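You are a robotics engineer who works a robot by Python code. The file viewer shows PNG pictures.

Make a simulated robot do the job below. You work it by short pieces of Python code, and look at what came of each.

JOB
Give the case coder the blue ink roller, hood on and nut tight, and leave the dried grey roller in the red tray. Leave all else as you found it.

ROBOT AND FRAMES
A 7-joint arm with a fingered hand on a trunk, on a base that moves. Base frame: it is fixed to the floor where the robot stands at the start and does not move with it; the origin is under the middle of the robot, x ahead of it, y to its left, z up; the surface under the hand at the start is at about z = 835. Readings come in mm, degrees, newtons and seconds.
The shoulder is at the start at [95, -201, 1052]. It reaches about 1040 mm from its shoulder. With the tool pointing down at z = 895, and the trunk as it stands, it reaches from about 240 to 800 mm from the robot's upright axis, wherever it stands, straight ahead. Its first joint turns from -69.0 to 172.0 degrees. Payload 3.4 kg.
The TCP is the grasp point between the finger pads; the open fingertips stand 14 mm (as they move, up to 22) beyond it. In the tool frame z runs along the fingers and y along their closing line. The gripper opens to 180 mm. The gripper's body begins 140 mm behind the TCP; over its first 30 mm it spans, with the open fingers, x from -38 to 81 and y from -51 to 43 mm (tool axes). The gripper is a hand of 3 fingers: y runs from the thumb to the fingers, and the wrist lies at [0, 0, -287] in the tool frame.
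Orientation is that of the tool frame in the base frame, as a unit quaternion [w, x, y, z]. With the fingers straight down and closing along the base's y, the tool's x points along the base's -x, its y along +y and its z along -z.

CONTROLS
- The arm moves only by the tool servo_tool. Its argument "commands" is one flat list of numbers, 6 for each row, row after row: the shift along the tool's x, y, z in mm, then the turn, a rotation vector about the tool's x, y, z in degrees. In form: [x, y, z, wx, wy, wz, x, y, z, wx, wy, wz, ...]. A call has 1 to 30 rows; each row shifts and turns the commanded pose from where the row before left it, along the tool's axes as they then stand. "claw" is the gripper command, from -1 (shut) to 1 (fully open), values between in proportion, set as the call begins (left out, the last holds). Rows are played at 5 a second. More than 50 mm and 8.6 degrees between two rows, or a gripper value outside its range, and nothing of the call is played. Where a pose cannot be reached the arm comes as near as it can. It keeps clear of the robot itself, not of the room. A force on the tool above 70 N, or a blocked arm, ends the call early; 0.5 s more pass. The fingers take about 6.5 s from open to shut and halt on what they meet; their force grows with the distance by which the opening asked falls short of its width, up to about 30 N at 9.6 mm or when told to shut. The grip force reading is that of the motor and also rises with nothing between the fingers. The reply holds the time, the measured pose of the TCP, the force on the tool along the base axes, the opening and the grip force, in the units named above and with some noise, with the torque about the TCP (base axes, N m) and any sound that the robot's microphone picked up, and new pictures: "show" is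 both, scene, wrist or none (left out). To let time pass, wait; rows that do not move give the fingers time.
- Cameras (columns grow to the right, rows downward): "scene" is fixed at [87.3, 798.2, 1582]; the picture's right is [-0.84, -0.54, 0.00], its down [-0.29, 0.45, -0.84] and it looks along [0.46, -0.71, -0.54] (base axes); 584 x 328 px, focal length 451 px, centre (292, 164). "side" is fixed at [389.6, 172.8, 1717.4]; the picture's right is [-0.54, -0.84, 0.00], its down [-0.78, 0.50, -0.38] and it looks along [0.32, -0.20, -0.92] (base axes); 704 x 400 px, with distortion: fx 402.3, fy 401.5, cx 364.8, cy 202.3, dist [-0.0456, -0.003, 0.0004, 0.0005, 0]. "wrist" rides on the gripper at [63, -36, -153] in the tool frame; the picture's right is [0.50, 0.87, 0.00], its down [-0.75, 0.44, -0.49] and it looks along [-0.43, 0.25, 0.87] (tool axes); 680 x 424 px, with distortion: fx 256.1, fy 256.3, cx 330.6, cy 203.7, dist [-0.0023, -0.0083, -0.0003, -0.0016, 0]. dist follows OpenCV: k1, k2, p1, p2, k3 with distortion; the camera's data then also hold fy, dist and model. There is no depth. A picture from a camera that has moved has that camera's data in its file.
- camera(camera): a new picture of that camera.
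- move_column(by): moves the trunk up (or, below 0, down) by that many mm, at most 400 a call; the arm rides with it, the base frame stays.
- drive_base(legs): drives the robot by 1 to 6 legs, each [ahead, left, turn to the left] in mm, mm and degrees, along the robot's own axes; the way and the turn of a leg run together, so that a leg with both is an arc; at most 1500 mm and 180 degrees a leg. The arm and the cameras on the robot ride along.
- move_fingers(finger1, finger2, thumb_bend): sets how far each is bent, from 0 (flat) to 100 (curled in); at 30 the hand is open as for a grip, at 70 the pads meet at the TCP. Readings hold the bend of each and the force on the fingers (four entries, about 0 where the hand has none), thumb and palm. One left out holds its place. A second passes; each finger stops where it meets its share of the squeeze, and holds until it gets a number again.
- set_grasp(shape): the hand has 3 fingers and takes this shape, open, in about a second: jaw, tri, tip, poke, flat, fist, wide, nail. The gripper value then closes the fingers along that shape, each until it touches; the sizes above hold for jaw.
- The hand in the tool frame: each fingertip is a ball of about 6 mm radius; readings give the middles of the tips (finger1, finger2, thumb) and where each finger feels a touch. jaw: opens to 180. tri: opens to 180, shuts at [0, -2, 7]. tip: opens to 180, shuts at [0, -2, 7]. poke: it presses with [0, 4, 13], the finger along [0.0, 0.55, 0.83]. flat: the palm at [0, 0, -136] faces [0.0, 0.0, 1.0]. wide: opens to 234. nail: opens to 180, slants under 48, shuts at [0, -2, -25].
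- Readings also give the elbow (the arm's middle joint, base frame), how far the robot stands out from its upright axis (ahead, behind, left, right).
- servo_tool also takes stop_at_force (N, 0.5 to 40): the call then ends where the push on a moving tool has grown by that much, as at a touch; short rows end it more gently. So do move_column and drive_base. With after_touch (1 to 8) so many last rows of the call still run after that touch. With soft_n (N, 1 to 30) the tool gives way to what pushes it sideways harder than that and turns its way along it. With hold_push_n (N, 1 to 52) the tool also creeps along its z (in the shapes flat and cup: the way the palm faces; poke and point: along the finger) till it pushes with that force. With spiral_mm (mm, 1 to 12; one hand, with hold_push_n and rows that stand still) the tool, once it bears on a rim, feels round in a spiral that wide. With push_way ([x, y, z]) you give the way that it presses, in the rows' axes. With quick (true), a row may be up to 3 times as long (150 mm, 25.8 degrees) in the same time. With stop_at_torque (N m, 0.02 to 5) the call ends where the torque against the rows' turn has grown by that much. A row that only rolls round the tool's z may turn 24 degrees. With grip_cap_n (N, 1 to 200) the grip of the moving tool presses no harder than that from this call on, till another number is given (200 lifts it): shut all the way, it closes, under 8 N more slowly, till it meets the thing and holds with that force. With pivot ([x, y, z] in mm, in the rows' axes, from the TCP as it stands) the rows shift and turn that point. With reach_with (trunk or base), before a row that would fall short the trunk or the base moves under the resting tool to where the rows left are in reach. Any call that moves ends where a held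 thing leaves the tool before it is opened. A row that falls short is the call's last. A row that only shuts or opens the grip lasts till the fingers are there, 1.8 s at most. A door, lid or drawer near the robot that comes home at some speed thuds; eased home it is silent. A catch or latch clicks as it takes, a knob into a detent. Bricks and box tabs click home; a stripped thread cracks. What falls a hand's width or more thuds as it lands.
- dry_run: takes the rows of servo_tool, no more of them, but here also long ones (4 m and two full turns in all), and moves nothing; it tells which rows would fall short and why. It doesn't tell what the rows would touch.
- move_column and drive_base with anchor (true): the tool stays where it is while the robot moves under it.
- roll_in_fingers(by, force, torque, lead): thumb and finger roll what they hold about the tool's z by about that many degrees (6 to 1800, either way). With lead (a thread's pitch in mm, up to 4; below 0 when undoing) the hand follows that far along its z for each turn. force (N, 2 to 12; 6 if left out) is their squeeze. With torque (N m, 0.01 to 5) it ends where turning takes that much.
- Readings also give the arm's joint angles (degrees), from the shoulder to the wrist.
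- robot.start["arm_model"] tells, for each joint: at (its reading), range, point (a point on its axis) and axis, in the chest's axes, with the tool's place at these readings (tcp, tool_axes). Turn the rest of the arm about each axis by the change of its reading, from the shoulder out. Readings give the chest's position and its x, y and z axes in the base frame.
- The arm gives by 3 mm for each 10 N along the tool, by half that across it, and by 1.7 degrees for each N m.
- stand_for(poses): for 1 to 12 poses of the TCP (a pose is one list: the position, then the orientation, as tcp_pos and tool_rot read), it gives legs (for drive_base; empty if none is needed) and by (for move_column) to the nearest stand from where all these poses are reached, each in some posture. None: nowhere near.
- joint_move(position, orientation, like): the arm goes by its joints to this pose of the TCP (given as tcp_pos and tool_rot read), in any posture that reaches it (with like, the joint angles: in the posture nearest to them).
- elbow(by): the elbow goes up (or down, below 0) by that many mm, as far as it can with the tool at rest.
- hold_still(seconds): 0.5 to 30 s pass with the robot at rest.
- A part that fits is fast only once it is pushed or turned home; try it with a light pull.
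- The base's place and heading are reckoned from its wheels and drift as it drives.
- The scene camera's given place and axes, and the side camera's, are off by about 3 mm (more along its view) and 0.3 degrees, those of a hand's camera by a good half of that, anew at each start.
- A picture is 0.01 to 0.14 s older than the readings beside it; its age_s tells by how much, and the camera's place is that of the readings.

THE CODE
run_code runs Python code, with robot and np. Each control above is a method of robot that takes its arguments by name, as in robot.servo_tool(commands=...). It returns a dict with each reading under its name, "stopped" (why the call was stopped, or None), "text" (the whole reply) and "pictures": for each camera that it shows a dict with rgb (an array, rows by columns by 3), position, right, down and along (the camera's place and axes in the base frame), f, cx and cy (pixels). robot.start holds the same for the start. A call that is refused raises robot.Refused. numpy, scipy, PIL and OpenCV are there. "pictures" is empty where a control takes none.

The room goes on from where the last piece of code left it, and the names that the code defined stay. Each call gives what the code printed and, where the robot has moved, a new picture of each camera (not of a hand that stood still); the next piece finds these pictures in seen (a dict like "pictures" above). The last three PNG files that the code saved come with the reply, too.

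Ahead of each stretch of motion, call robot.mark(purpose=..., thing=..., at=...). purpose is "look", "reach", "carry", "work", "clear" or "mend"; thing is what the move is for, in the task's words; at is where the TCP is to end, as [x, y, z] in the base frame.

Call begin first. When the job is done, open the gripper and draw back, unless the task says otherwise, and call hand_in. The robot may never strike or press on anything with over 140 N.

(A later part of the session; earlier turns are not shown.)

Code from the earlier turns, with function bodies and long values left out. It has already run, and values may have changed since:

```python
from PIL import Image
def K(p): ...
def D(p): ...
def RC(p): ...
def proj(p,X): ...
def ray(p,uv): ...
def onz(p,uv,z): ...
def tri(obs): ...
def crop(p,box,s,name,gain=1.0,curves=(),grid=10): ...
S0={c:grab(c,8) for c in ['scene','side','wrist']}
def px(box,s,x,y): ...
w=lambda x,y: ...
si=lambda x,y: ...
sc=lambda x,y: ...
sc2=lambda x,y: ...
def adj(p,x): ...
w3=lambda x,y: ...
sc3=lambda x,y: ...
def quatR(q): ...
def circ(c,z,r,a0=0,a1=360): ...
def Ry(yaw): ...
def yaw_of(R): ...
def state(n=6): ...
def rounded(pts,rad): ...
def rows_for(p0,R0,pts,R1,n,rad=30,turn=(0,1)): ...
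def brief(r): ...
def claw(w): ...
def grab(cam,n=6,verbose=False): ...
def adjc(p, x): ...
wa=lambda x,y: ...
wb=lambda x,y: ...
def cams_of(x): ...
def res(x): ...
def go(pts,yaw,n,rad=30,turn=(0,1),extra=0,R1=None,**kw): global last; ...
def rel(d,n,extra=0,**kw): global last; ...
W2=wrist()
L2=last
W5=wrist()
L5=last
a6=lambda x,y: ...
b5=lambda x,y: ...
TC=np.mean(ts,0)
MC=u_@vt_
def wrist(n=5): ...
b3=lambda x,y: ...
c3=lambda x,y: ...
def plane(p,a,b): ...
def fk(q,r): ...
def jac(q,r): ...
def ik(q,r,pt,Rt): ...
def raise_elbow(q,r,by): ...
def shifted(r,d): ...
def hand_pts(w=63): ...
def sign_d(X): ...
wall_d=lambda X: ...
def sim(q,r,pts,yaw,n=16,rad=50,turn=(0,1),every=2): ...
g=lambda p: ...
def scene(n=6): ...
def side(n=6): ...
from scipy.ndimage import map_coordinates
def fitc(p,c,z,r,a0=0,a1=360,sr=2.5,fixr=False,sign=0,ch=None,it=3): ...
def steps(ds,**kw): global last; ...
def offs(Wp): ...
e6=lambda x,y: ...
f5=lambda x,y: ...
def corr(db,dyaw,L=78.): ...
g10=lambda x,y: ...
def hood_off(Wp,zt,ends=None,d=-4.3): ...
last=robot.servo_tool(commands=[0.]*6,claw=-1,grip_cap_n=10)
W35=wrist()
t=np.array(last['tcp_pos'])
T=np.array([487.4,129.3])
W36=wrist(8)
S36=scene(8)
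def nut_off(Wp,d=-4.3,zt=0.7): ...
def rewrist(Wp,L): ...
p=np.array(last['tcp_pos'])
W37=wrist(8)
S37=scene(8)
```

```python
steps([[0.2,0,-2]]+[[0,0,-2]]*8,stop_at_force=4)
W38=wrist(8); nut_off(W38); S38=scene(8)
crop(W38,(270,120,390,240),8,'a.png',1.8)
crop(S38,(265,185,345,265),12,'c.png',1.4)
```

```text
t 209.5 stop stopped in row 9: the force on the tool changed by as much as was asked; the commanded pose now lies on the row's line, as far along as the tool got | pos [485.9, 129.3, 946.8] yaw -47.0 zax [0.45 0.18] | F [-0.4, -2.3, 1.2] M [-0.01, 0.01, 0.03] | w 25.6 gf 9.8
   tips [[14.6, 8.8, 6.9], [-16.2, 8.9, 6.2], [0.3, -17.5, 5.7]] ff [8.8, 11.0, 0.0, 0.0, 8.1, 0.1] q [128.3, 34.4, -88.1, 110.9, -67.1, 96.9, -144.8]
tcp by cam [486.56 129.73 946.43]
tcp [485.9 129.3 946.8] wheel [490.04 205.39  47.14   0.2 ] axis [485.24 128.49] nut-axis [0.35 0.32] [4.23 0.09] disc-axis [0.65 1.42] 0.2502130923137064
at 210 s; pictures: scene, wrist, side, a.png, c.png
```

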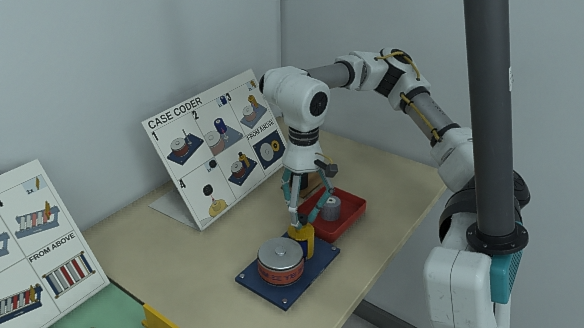

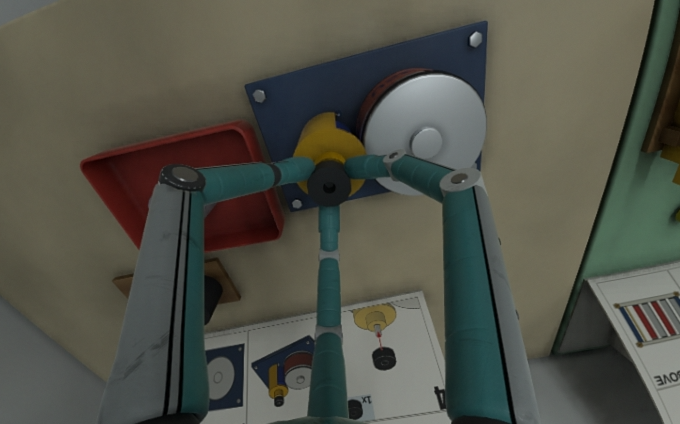

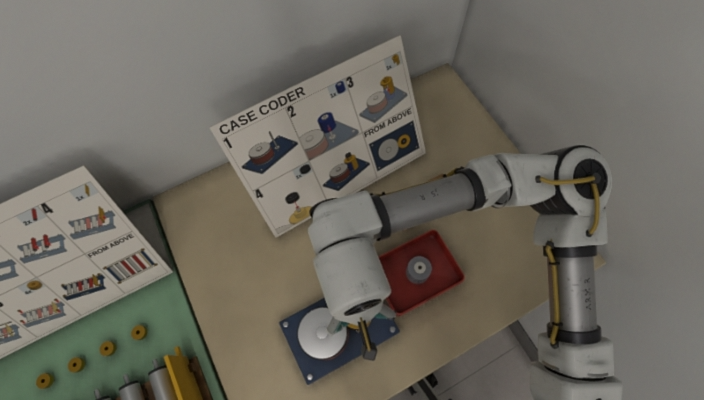

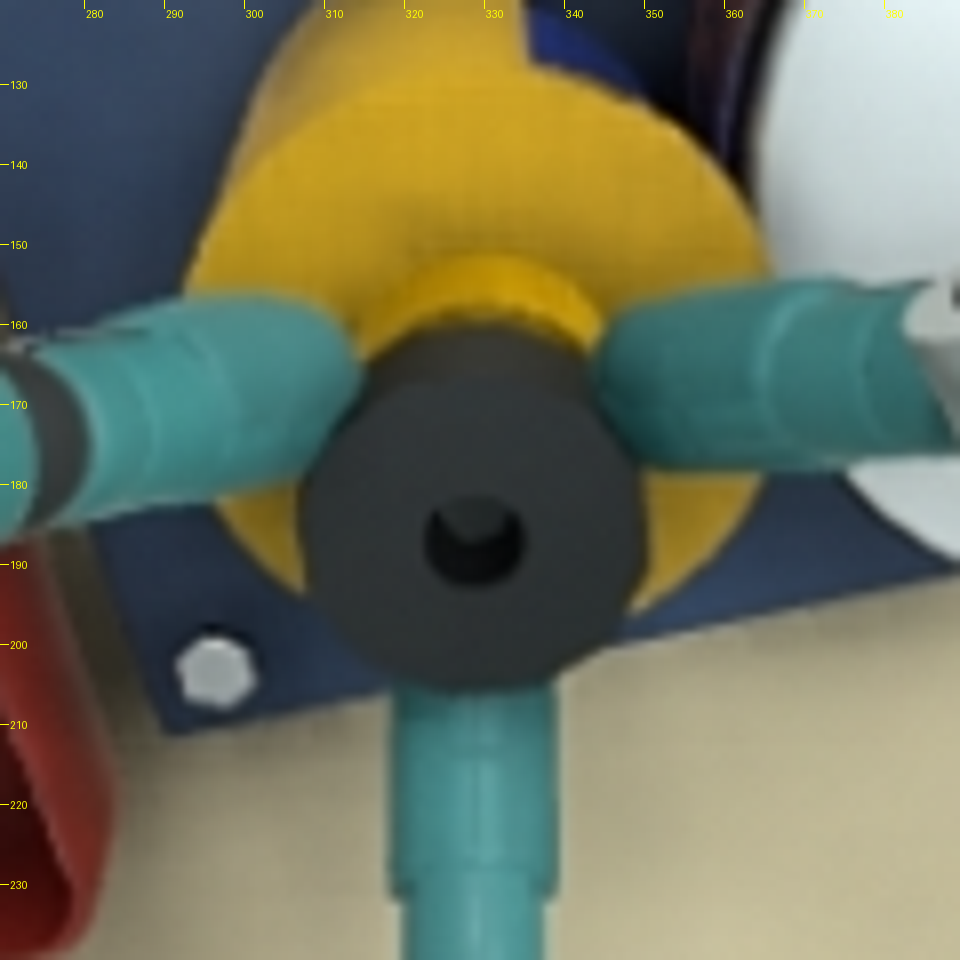

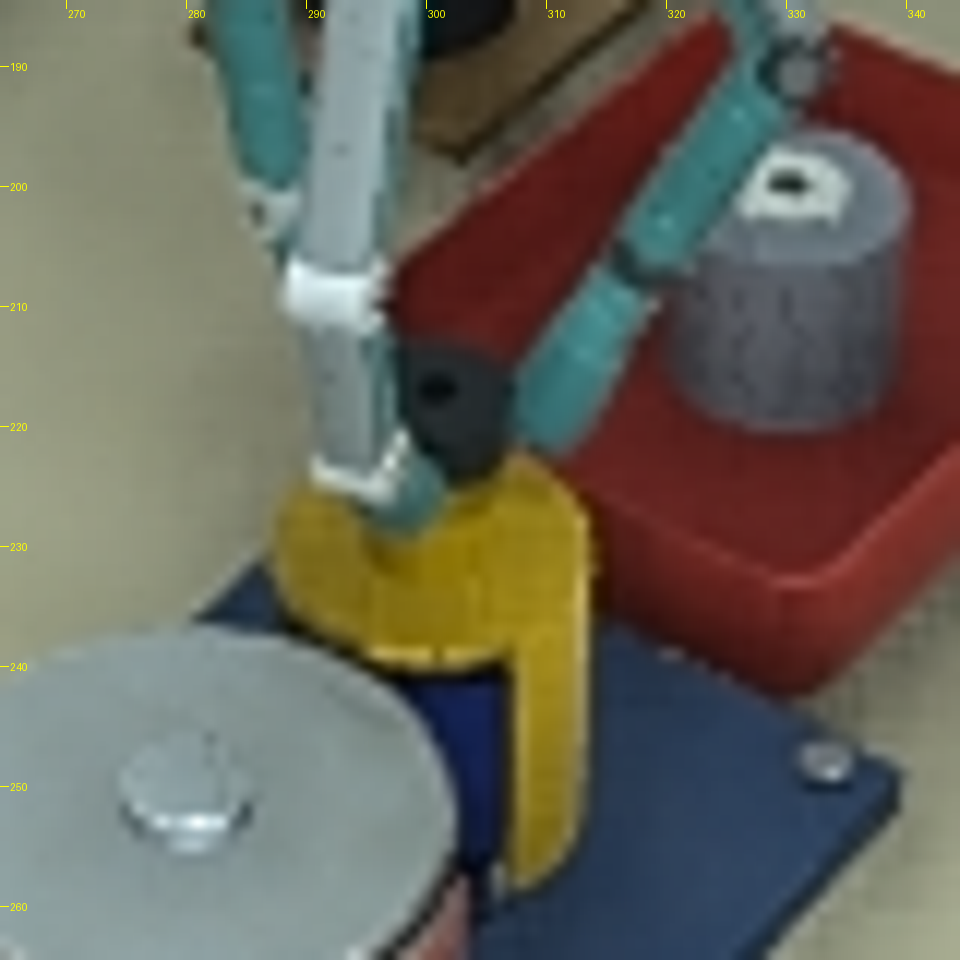

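```python
robot.mark(purpose='work',thing='nut',at=[486,129,941])
last=robot.roll_in_fingers(by=360,lead=1.25,force=8,torque=0.25); brief(last); print(last['text'])
W39=wrist(8); S39=scene(8)
crop(W39,(270,120,390,240),8,'a.png',1.8)
crop(S39,(265,185,345,265),12,'c.png',1.4)
```

```text
t 226.4 stop None | pos [486.9, 130.2, 945.5] yaw 133.1 zax [0.24 0.27] | F [0.2, 0.1, 0.6] M [0.0, 0.0, 0.02] | w 36.2 gf 0.0
   tips [[20.8, 12.0, 8.0], [-21.1, 12.2, 7.6], [-0.5, -24.2, 6.7]] ff [0.0, 0.0, 0.1, 0.1, 0.0, 0.0] q [131.6, 34.9, -92.3, 111.2, -65.4, 93.9, 33.4]
t: 226.4
tcp_pos: [486.9, 130.2, 945.5]
tool_rot: [-0.003, 0.917, -0.398, 0.001]
ft_force: [0.2, 0.1, 0.6]
mean force: [0.25, -0.67, 0.24]
moment: [0.0, 0.0, 0.02]
gripper_width: 36.2
gripper_force: 0.0
shape: tip
bend: [62.0, 62.0, 62.0]
finger forces: [0.0, 0.0, 0.1, 0.1, 0.0, 0.0]
fingertips: [[20.8, 12.0, 8.0], [-21.1, 12.2, 7.6], [-0.5, -24.2, 6.7]]
joint angles: [131.6, 34.9, -92.3, 111.2, -65.4, 93.9, 33.4]
elbow: [435.8, -220.4, 1195.0]
trunk travel left (down, up): [-158.0, 384.0]
robot x, y, heading: [35.9, 177.6, -0.1]
stands out: [555.0, 272.0, 268.0, 465.0]
chest position: [121.0, 170.9, 1052.4]
chest axes: [[0.965, -0.001, -0.2621], [0.002, 1.0, 0.0035], [0.2621, -0.0039, 0.965]]
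fingers rolled: 360.0
strokes: 3
tcp by cam [486.47 129.35 944.35]
at 226 s; pictures: scene, wrist, side, a.png, c.png
```

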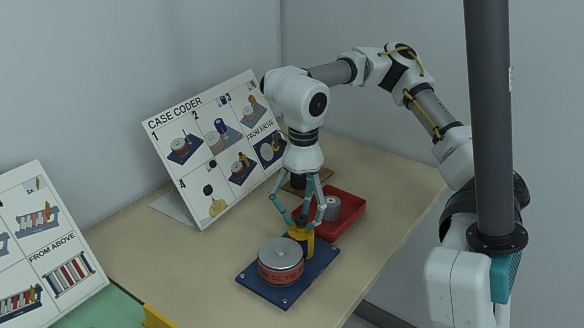

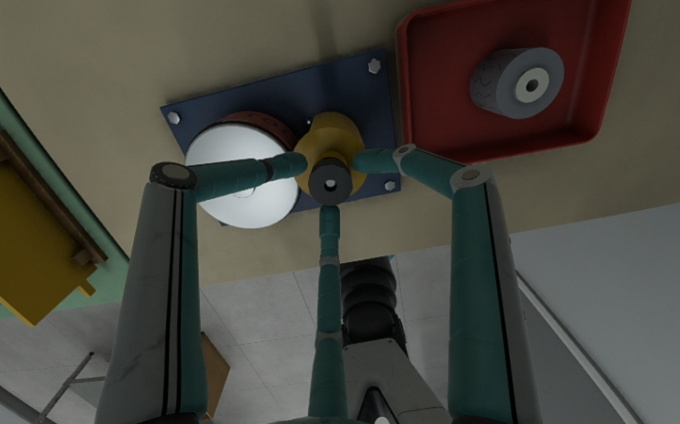

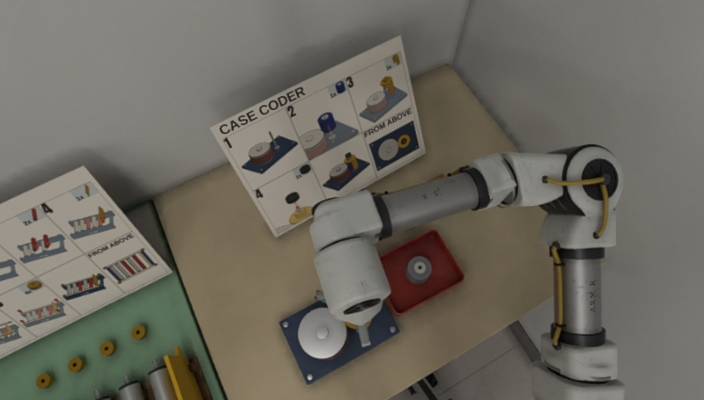

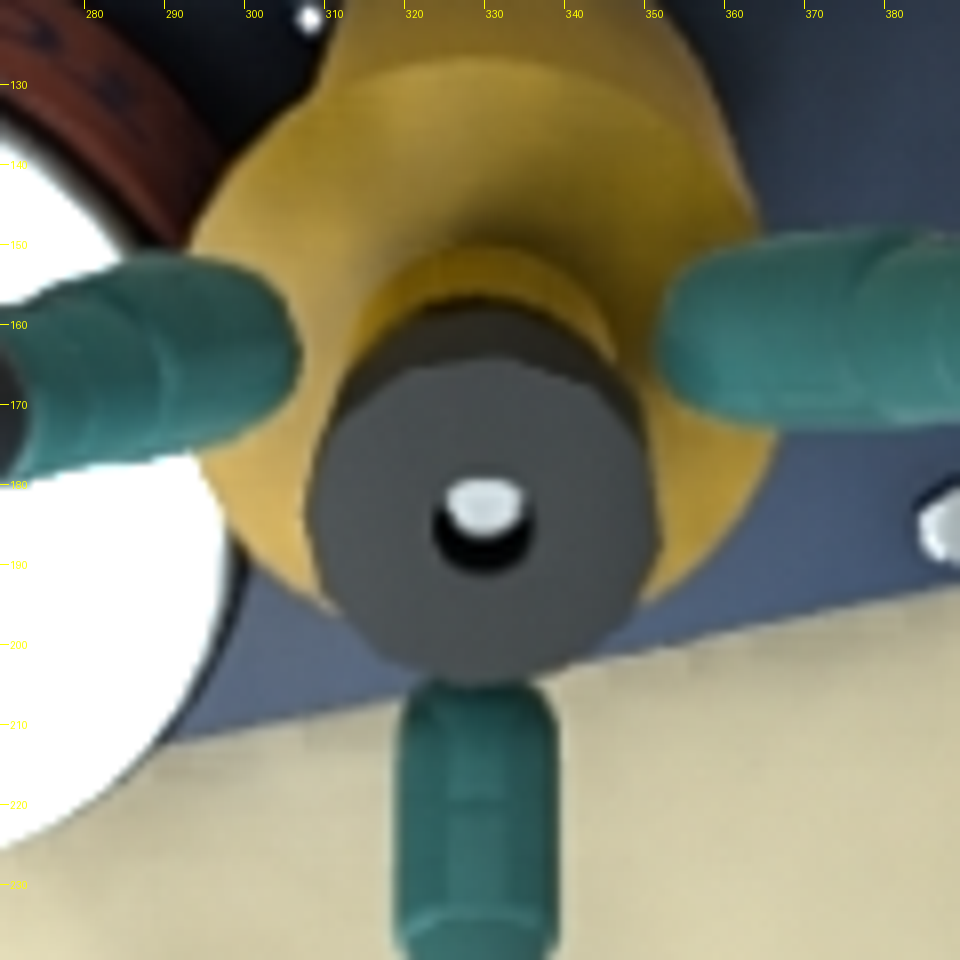

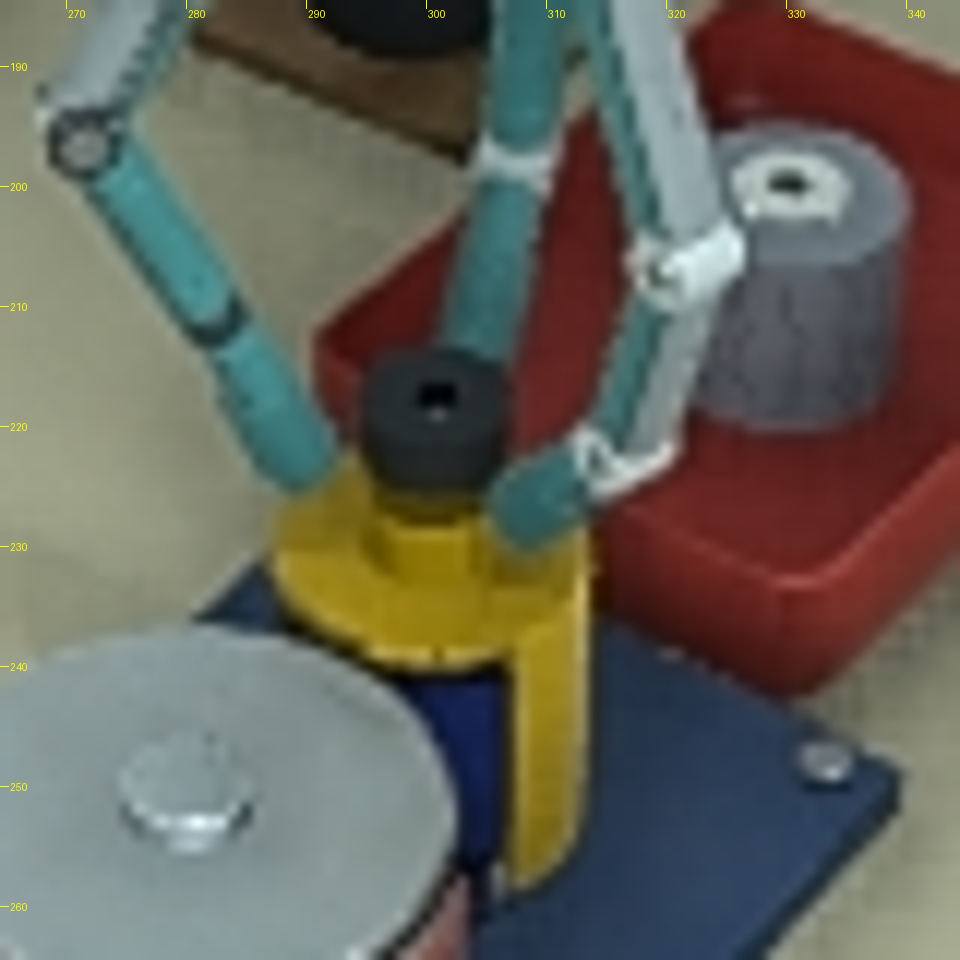

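```python
last=robot.roll_in_fingers(by=1440,lead=1.25,force=8,torque=0.25); brief(last); print(last['text'])
W40=wrist(8); S40=scene(8)
crop(W40,(270,120,390,240),8,'a.png',1.8)
crop(S40,(265,185,345,265),12,'c.png',1.4)
```

```text
t 297.9 stop the twist at the wrist rose to the torque asked for | pos [488.9, 128.8, 938.7] yaw 76.4 zax [0.47 0.52] | F [0.0, 0.5, -0.4] M [-0.06, -0.01, 0.01] | w 36.9 gf 0.0
   tips [[20.8, 12.0, 8.0], [-19.3, 12.0, 7.2], [-0.3, -25.3, 6.6]] ff [0.0, 0.0, 0.0, 0.0, 0.1, 0.1] q [110.4, 30.9, -67.9, 111.0, -76.7, 110.8, 97.0]
t: 297.9
tcp_pos: [488.9, 128.8, 938.7]
tool_rot: [0.006, -0.618, 0.786, 0.001]
ft_force: [0.0, 0.5, -0.4]
mean force: [1.35, 1.1, -0.33]
moment: [-0.06, -0.01, 0.01]
gripper_width: 36.9
gripper_force: 0.0
shape: tip
bend: [62.0, 62.0, 62.0]
finger forces: [0.0, 0.0, 0.0, 0.0, 0.1, 0.1]
fingertips: [[20.8, 12.0, 8.0], [-19.3, 12.0, 7.2], [-0.3, -25.3, 6.6]]
joint angles: [110.4, 30.9, -67.9, 111.0, -76.7, 110.8, 97.0]
elbow: [478.7, -200.5, 1091.5]
trunk travel left (down, up): [-158.0, 384.0]
robot x, y, heading: [35.9, 177.5, -0.1]
stands out: [556.0, 272.0, 268.0, 453.0]
chest position: [121.2, 171.2, 1052.3]
chest axes: [[0.965, -0.0011, -0.2623], [0.002, 1.0, 0.0031], [0.2623, -0.0035, 0.965]]
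fingers rolled: 1174.0
strokes: 9
stopped: the twist at the wrist rose to the torque asked for
tcp by cam [488.81 129.54 937.51]
at 298 s; pictures: scene, wrist, side, a.png, c.png
```

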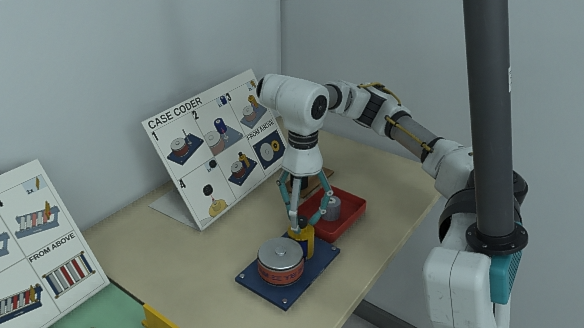

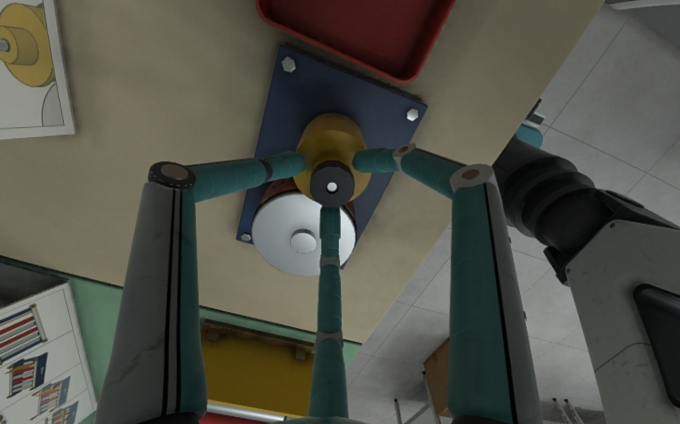

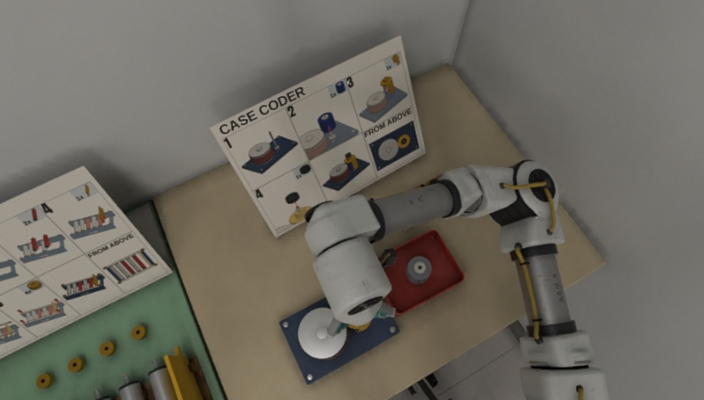

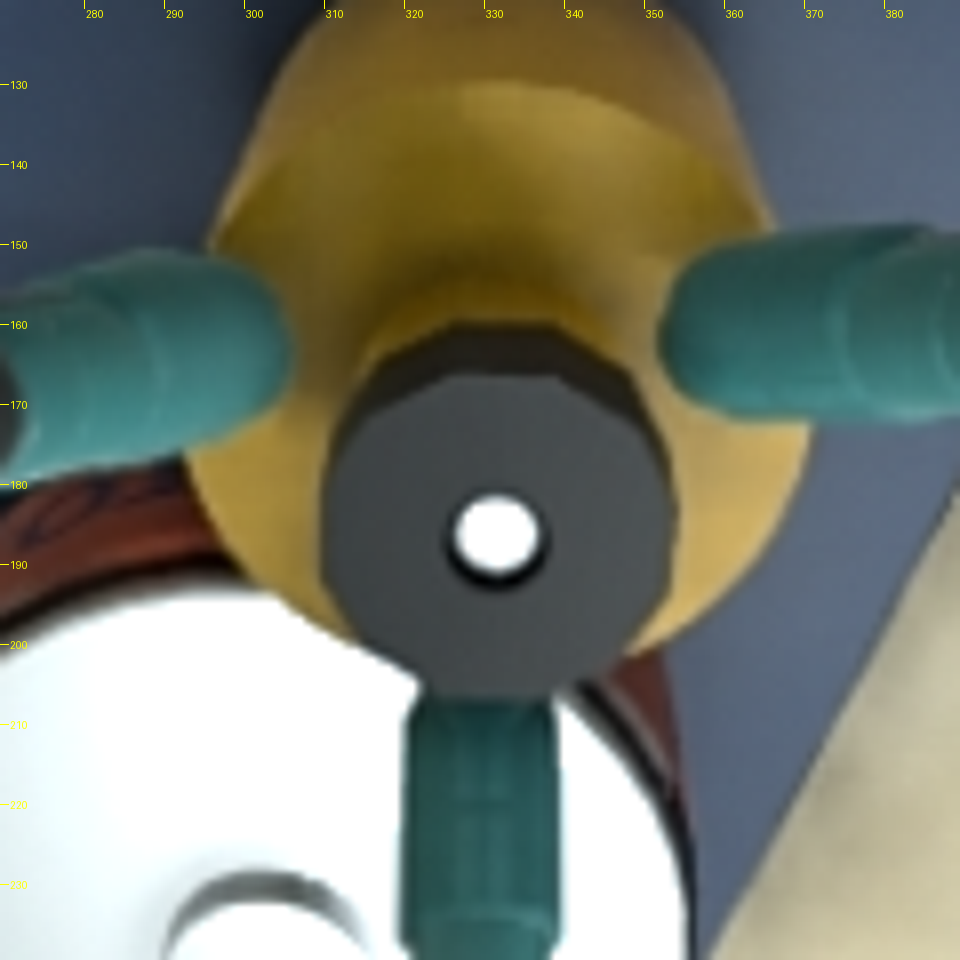

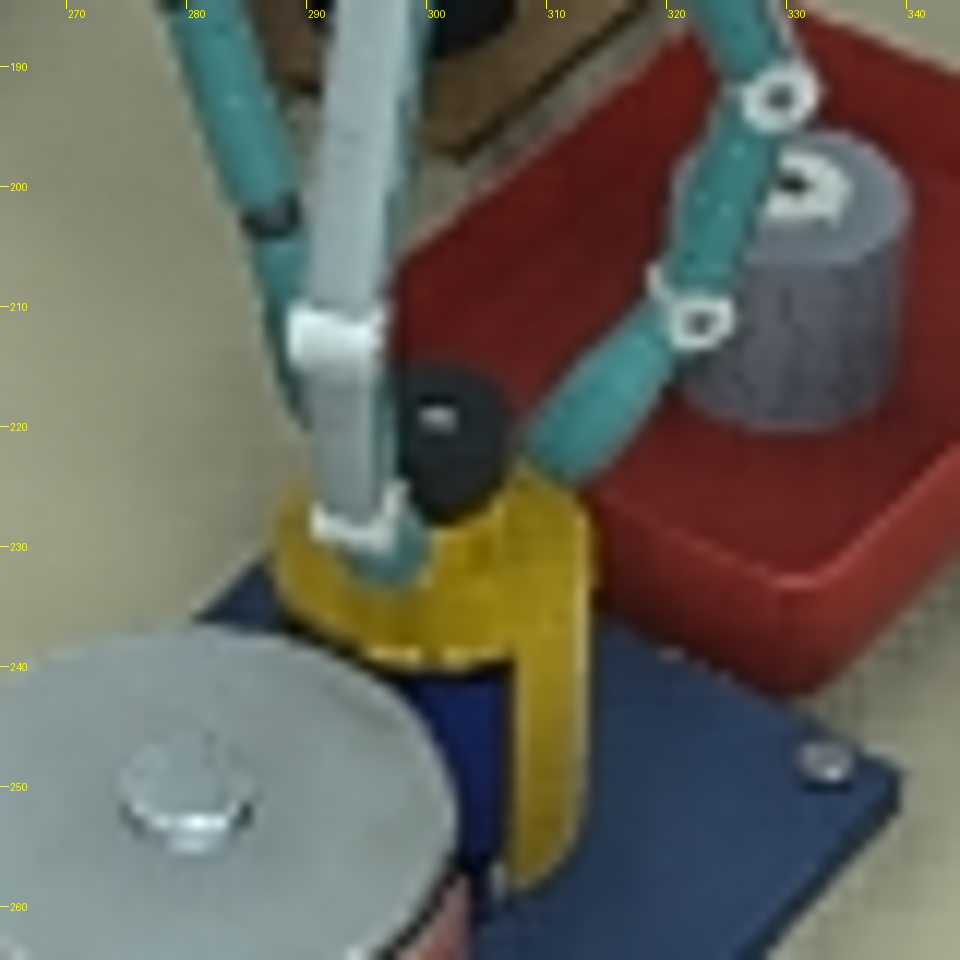

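```python
def nut_ang(Wp,z=941.5):
    t=np.array(Wp['L']['tcp_pos']); ca=yaw_of(quatR(Wp['L']['tool_rot']))+210
    h=fitc(Wp,t,z,14.8,0,360,sr=2.5); G=np.asarray(Wp['rgb'],float).mean(2); A=np.radians(np.arange(0,360,2.)); rr=[]
    for a in A:
        rs=np.linspace(13.5,16.2,41); uv=proj(Wp,np.c_[h[0]+rs*np.cos(a),h[1]+rs*np.sin(a),np.full(41,z)])
        d=np.abs(np.gradient(map_coordinates(G,[uv[:,1],uv[:,0]],order=3))); wt=np.maximum(d-.5*d.max(),0); rr.append((rs*wt).sum()/wt.sum())
    rr=np.clip(np.array(rr)-np.median(rr),-.5,.5); c=(rr*np.exp(12j*A)).mean(); return np.degrees(np.angle(c))/12,abs(c)
print('orig',nut_ang(rewrist(W2,L2)),'now',nut_ang(W40))
last=robot.servo_tool(commands=[1.2,0.8,-3,0,0,0]+[0.]*30,claw=-1,grip_cap_n=20); brief(last); print(last.get('mean force'))
W41=wrist(); print(nut_ang(W41))
last=robot.servo_tool(commands=[0,0,0,0,0,2.0]*12,stop_at_torque=0.38); brief(last); print(last['text'])
W42=wrist(); print(nut_ang(W42))
crop(W41,(270,120,390,240),6,'a.png',1.8); crop(W42,(270,120,390,240),6,'b.png',1.8)
```

```text
orig (np.float64(-2.969723181288509), np.float64(0.0896735482821117)) now (np.float64(-1.074102249523227), np.float64(0.06776882679795013))
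t 299.6 stop None | pos [487.8, 131.4, 942.2] yaw 76.4 zax [0.56 0.59] | F [2.4, 1.6, -0.1] M [-0.03, -0.01, 0.05] | w 25.8 gf 20.6
   tips [[17.3, 10.0, 6.5], [-13.6, 8.3, 6.8], [0.0, -16.3, 5.9]] ff [17.2, 15.6, 0.0, 0.0, 17.9, 0.0] q [112.1, 31.3, -69.4, 110.8, -75.6, 109.7, 96.6]
[0.99, 0.47, 0.12]
tcp by cam [488.54 130.59 941.37]
(np.float64(1.2049904404907616), np.float64(0.08677970524265939))
t 303.8 stop stopped in row 12: the torque grew by the amount asked; the commanded pose is now the measured one | pos [487.2, 129.2, 941.9] yaw 55.5 zax [0.55 0.42] | F [1.2, -2.2, -0.1] M [0.01, 0.0, 0.43] | w 25.9 gf 19.6
   tips [[17.9, 6.9, 5.6], [-14.2, 9.6, 6.6], [0.0, -16.3, 5.9]] ff [20.6, 22.5, 0.0, 0.0, 18.0, 0.0] q [122.9, 34.3, -82.6, 111.3, -70.2, 100.1, 114.0]
t: 303.8
tcp_pos: [487.2, 129.2, 941.9]
tool_rot: [0.006, -0.466, 0.885, 0.001]
ft_force: [1.2, -2.2, -0.1]
moment: [0.01, 0.0, 0.43]
gripper_width: 25.9
gripper_force: 19.6
shape: tip
bend: [65.0, 65.0, 64.0]
finger forces: [20.6, 22.5, 0.0, 0.0, 18.0, 0.0]
fingertips: [[17.9, 6.9, 5.6], [-14.2, 9.6, 6.6], [0.0, -16.3, 5.9]]
touch: [[13.8, 6.3, 5.6], [-10.7, 8.3, 7.3], [0.2, -12.6, 5.7]]
joint angles: [122.9, 34.3, -82.6, 111.3, -70.2, 100.1, 114.0]
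elbow: [452.3, -215.3, 1155.4]
joints allow a turn about the tool's z of: [60.0, -290.0]
trunk travel left (down, up): [-159.0, 384.0]
robot x, y, heading: [35.9, 177.5, -0.1]
stands out: [555.0, 272.0, 268.0, 466.0]
chest position: [121.3, 170.7, 1051.2]
chest axes: [[0.9651, -0.0009, -0.2618], [0.002, 1.0, 0.004], [0.2618, -0.0043, 0.9651]]
stopped in row 12: the torque grew by the amount asked; the commanded pose is now the measured one
tcp by cam [487.86 128.11 942.44]
(np.float64(-3.5151755276445016), np.float64(0.06373263559961101))
at 304 s; pictures: scene, wrist, side, a.png, b.png
```

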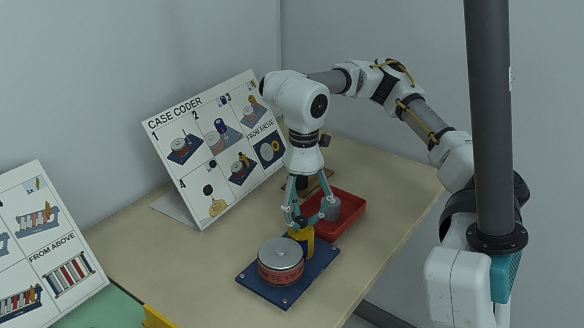

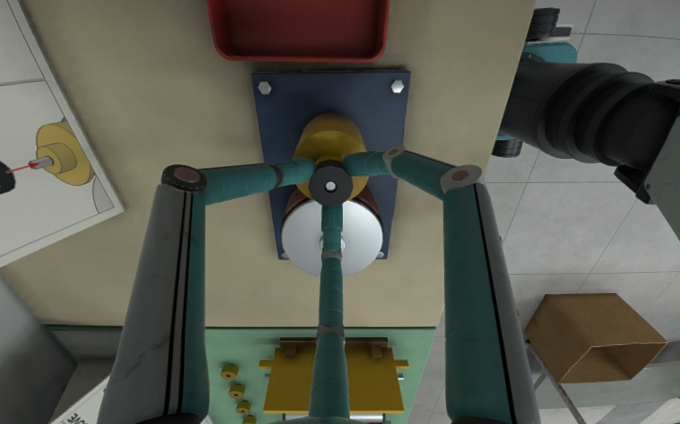

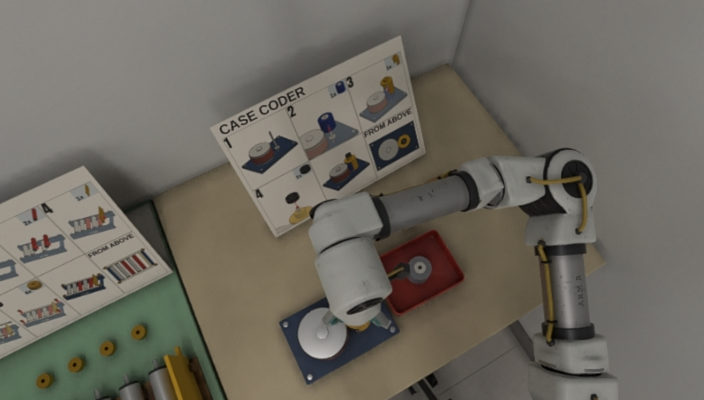

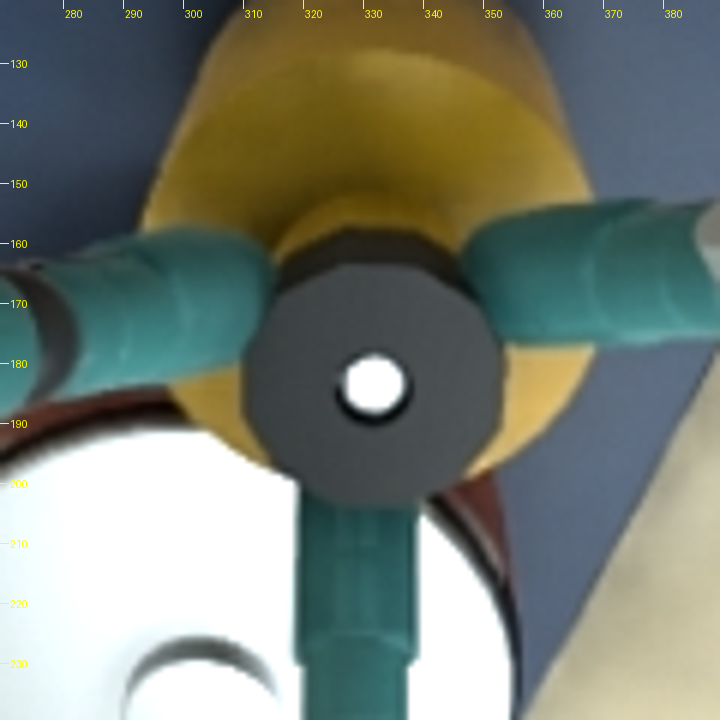

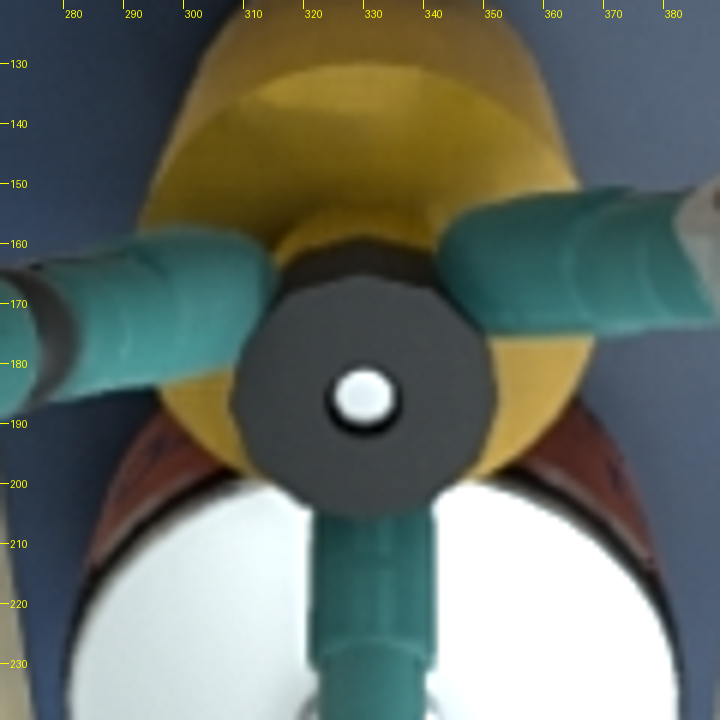

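```python
robot.mark(purpose='clear',thing='nut',at=[470,125,1060])
last=robot.servo_tool(commands=[0.]*6,claw=claw(44)); brief(last)
p=np.array(last['tcp_pos'])
go([[p[0],p[1],1000],[470,125,1060]],56,12,rad=30,claw=1); print(last['text'])
W43=wrist(8); S43=scene(10); SI43=side(6)
print(nut_ang(W43))
a=np.concatenate([S0['scene']['rgb'][150:320,225:375],S43['rgb'][150:320,225:375]],1)
Image.fromarray(np.clip(a*1.4,0,255).astype(np.uint8)).resize((300*5,170*5),Image.BICUBIC).save('c.png')
crop(W43,(260,60,400,220),6,'a.png',1.8)
```

```text
t 305.3 stop None | pos [485.8, 129.1, 941.5] yaw 54.9 zax [0.5  0.52] | F [0.6, 0.1, 0.1] M [0.03, 0.05, -0.01] | w 44.3 gf 0.0
   tips [[25.7, 13.7, 7.1], [-23.9, 14.0, 6.5], [0.5, -28.7, 7.4]] ff [0.0, 0.0, 0.1, 0.0, 0.0, 0.1] q [123.0, 34.3, -82.6, 111.3, -70.2, 100.0, 114.7]
t 308.3 stop None | pos [470.8, 125.6, 1058.9] yaw 56.1 zax [0.2  0.11] | F [0.4, 0.5, 0.8] M [0.01, -0.02, 0.03] | w 179.9 gf 0.1
   tips [[83.3, 47.5, 7.0], [-83.7, 48.6, 7.1], [0.2, -96.2, 8.1]] ff [0.0, 0.1, 0.1, 0.1, 0.1, 0.0] q [140.9, 33.0, -88.1, 102.6, -55.6, 103.4, 108.1]
t: 308.3
tcp_pos: [470.8, 125.6, 1058.9]
tool_rot: [0.002, -0.47, 0.883, 0.0]
ft_force: [0.4, 0.5, 0.8]
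moment: [0.01, -0.02, 0.03]
gripper_width: 179.9
gripper_force: 0.1
shape: tip
bend: [30.0, 30.0, 28.0]
finger forces: [0.0, 0.1, 0.1, 0.1, 0.1, 0.0]
fingertips: [[83.3, 47.5, 7.0], [-83.7, 48.6, 7.1], [0.2, -96.2, 8.1]]
joint angles: [140.9, 33.0, -88.1, 102.6, -55.6, 103.4, 108.1]
elbow: [408.7, -210.4, 1250.8]
joints allow a turn about the tool's z of: [80.0, -280.0]
trunk travel left (down, up): [-159.0, 384.0]
robot x, y, heading: [35.9, 177.5, -0.1]
stands out: [541.0, 272.0, 268.0, 456.0]
chest position: [120.0, 171.7, 1053.6]
chest axes: [[0.9655, -0.001, -0.2606], [0.002, 1.0, 0.0033], [0.2606, -0.0037, 0.9655]]
tcp by cam [ 470.97  124.93 1059.4 ]
(np.float64(-1.4093624513798568), np.float64(0.05171895300440173))
at 308 s; pictures: scene, wrist, side, c.png, a.png
```

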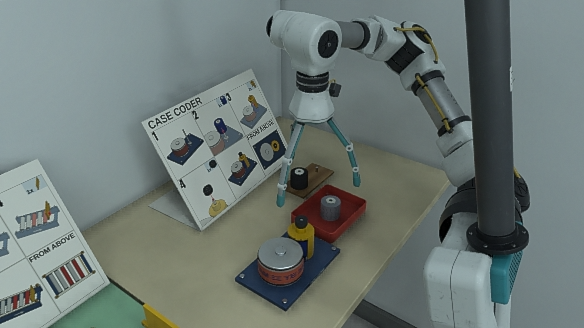

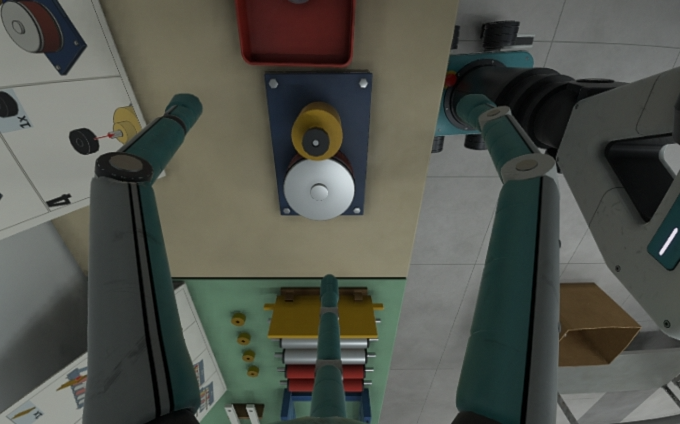

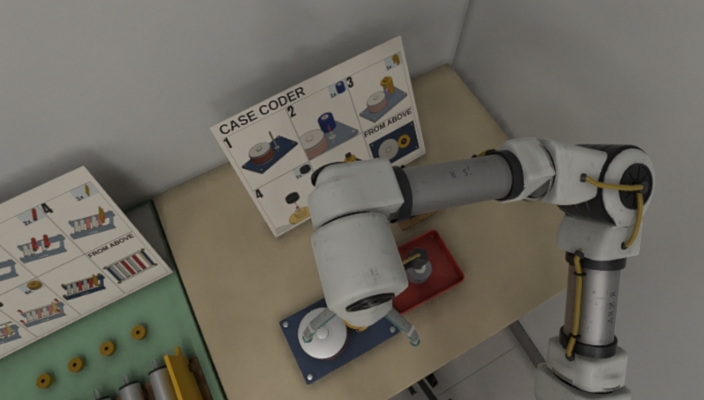

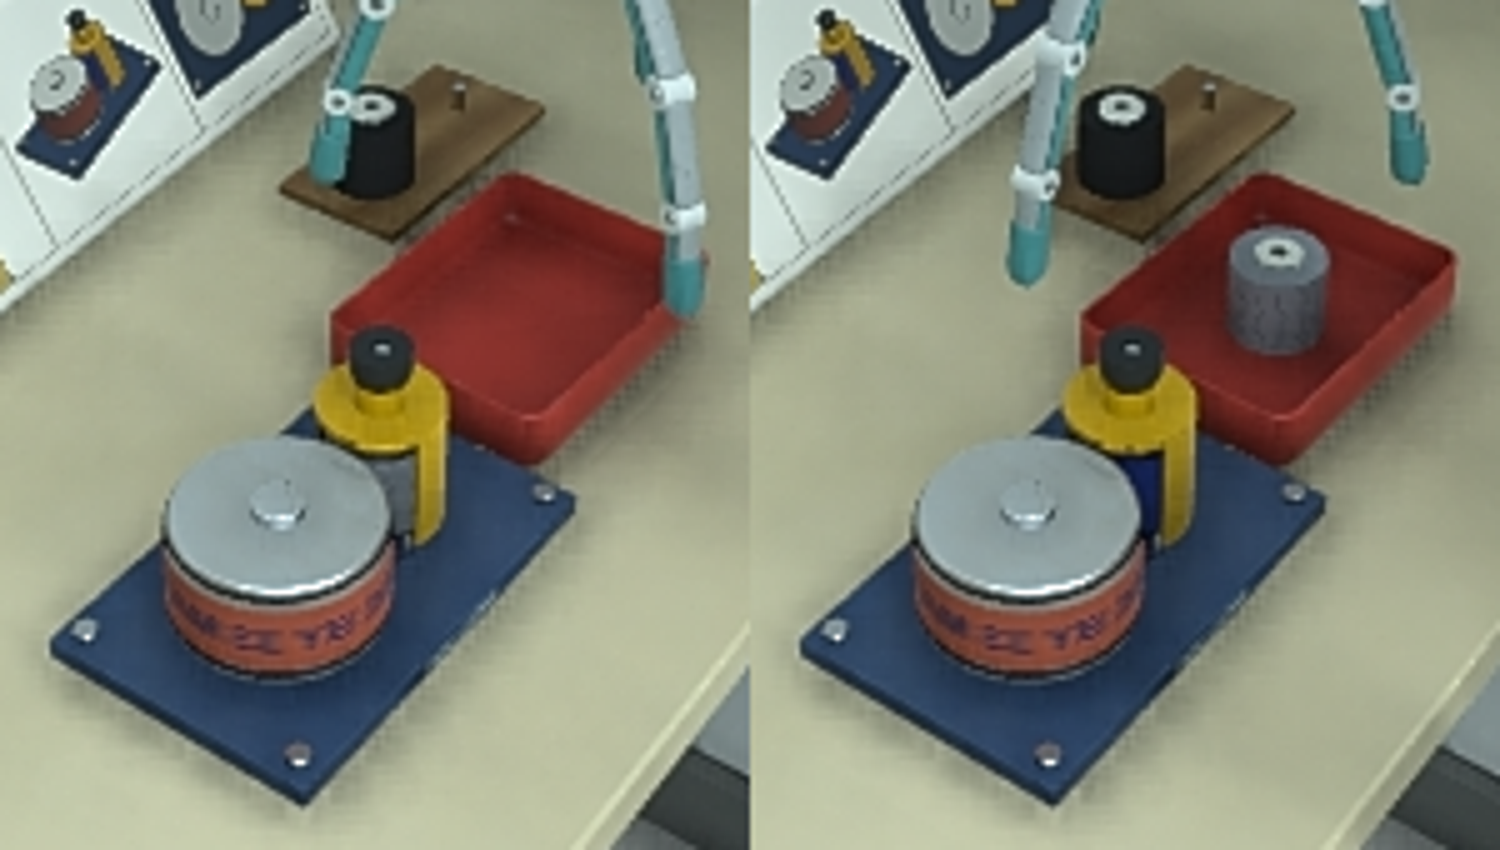

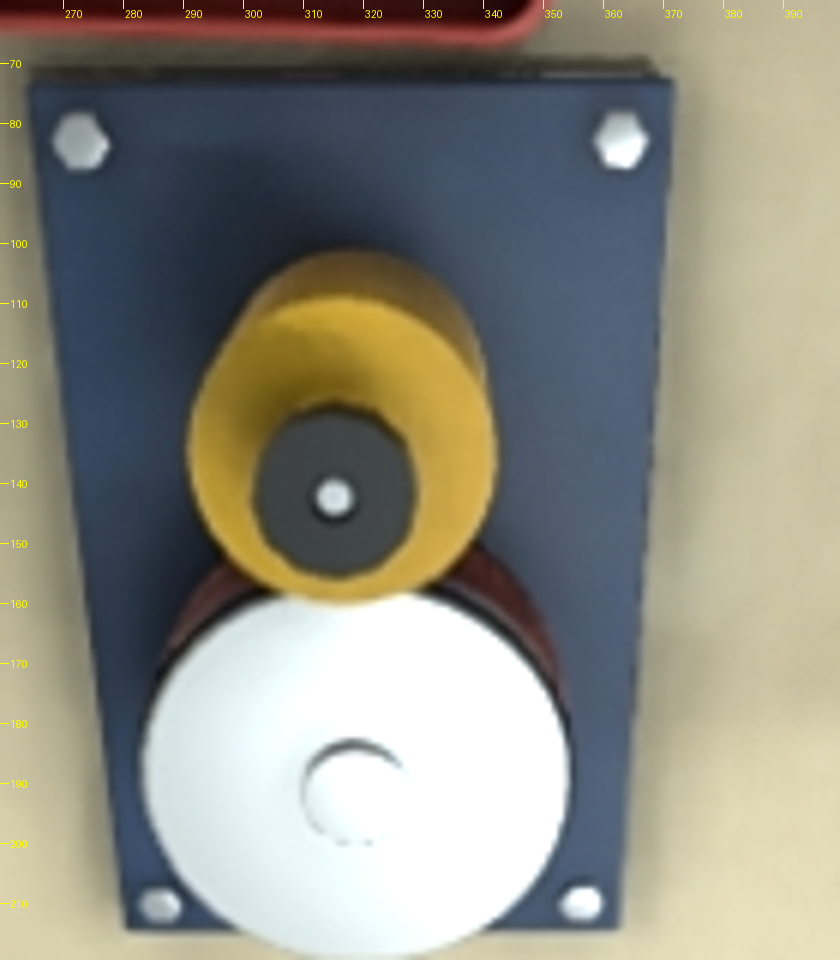

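Request:
hand_in()

```text
Handed in.
```

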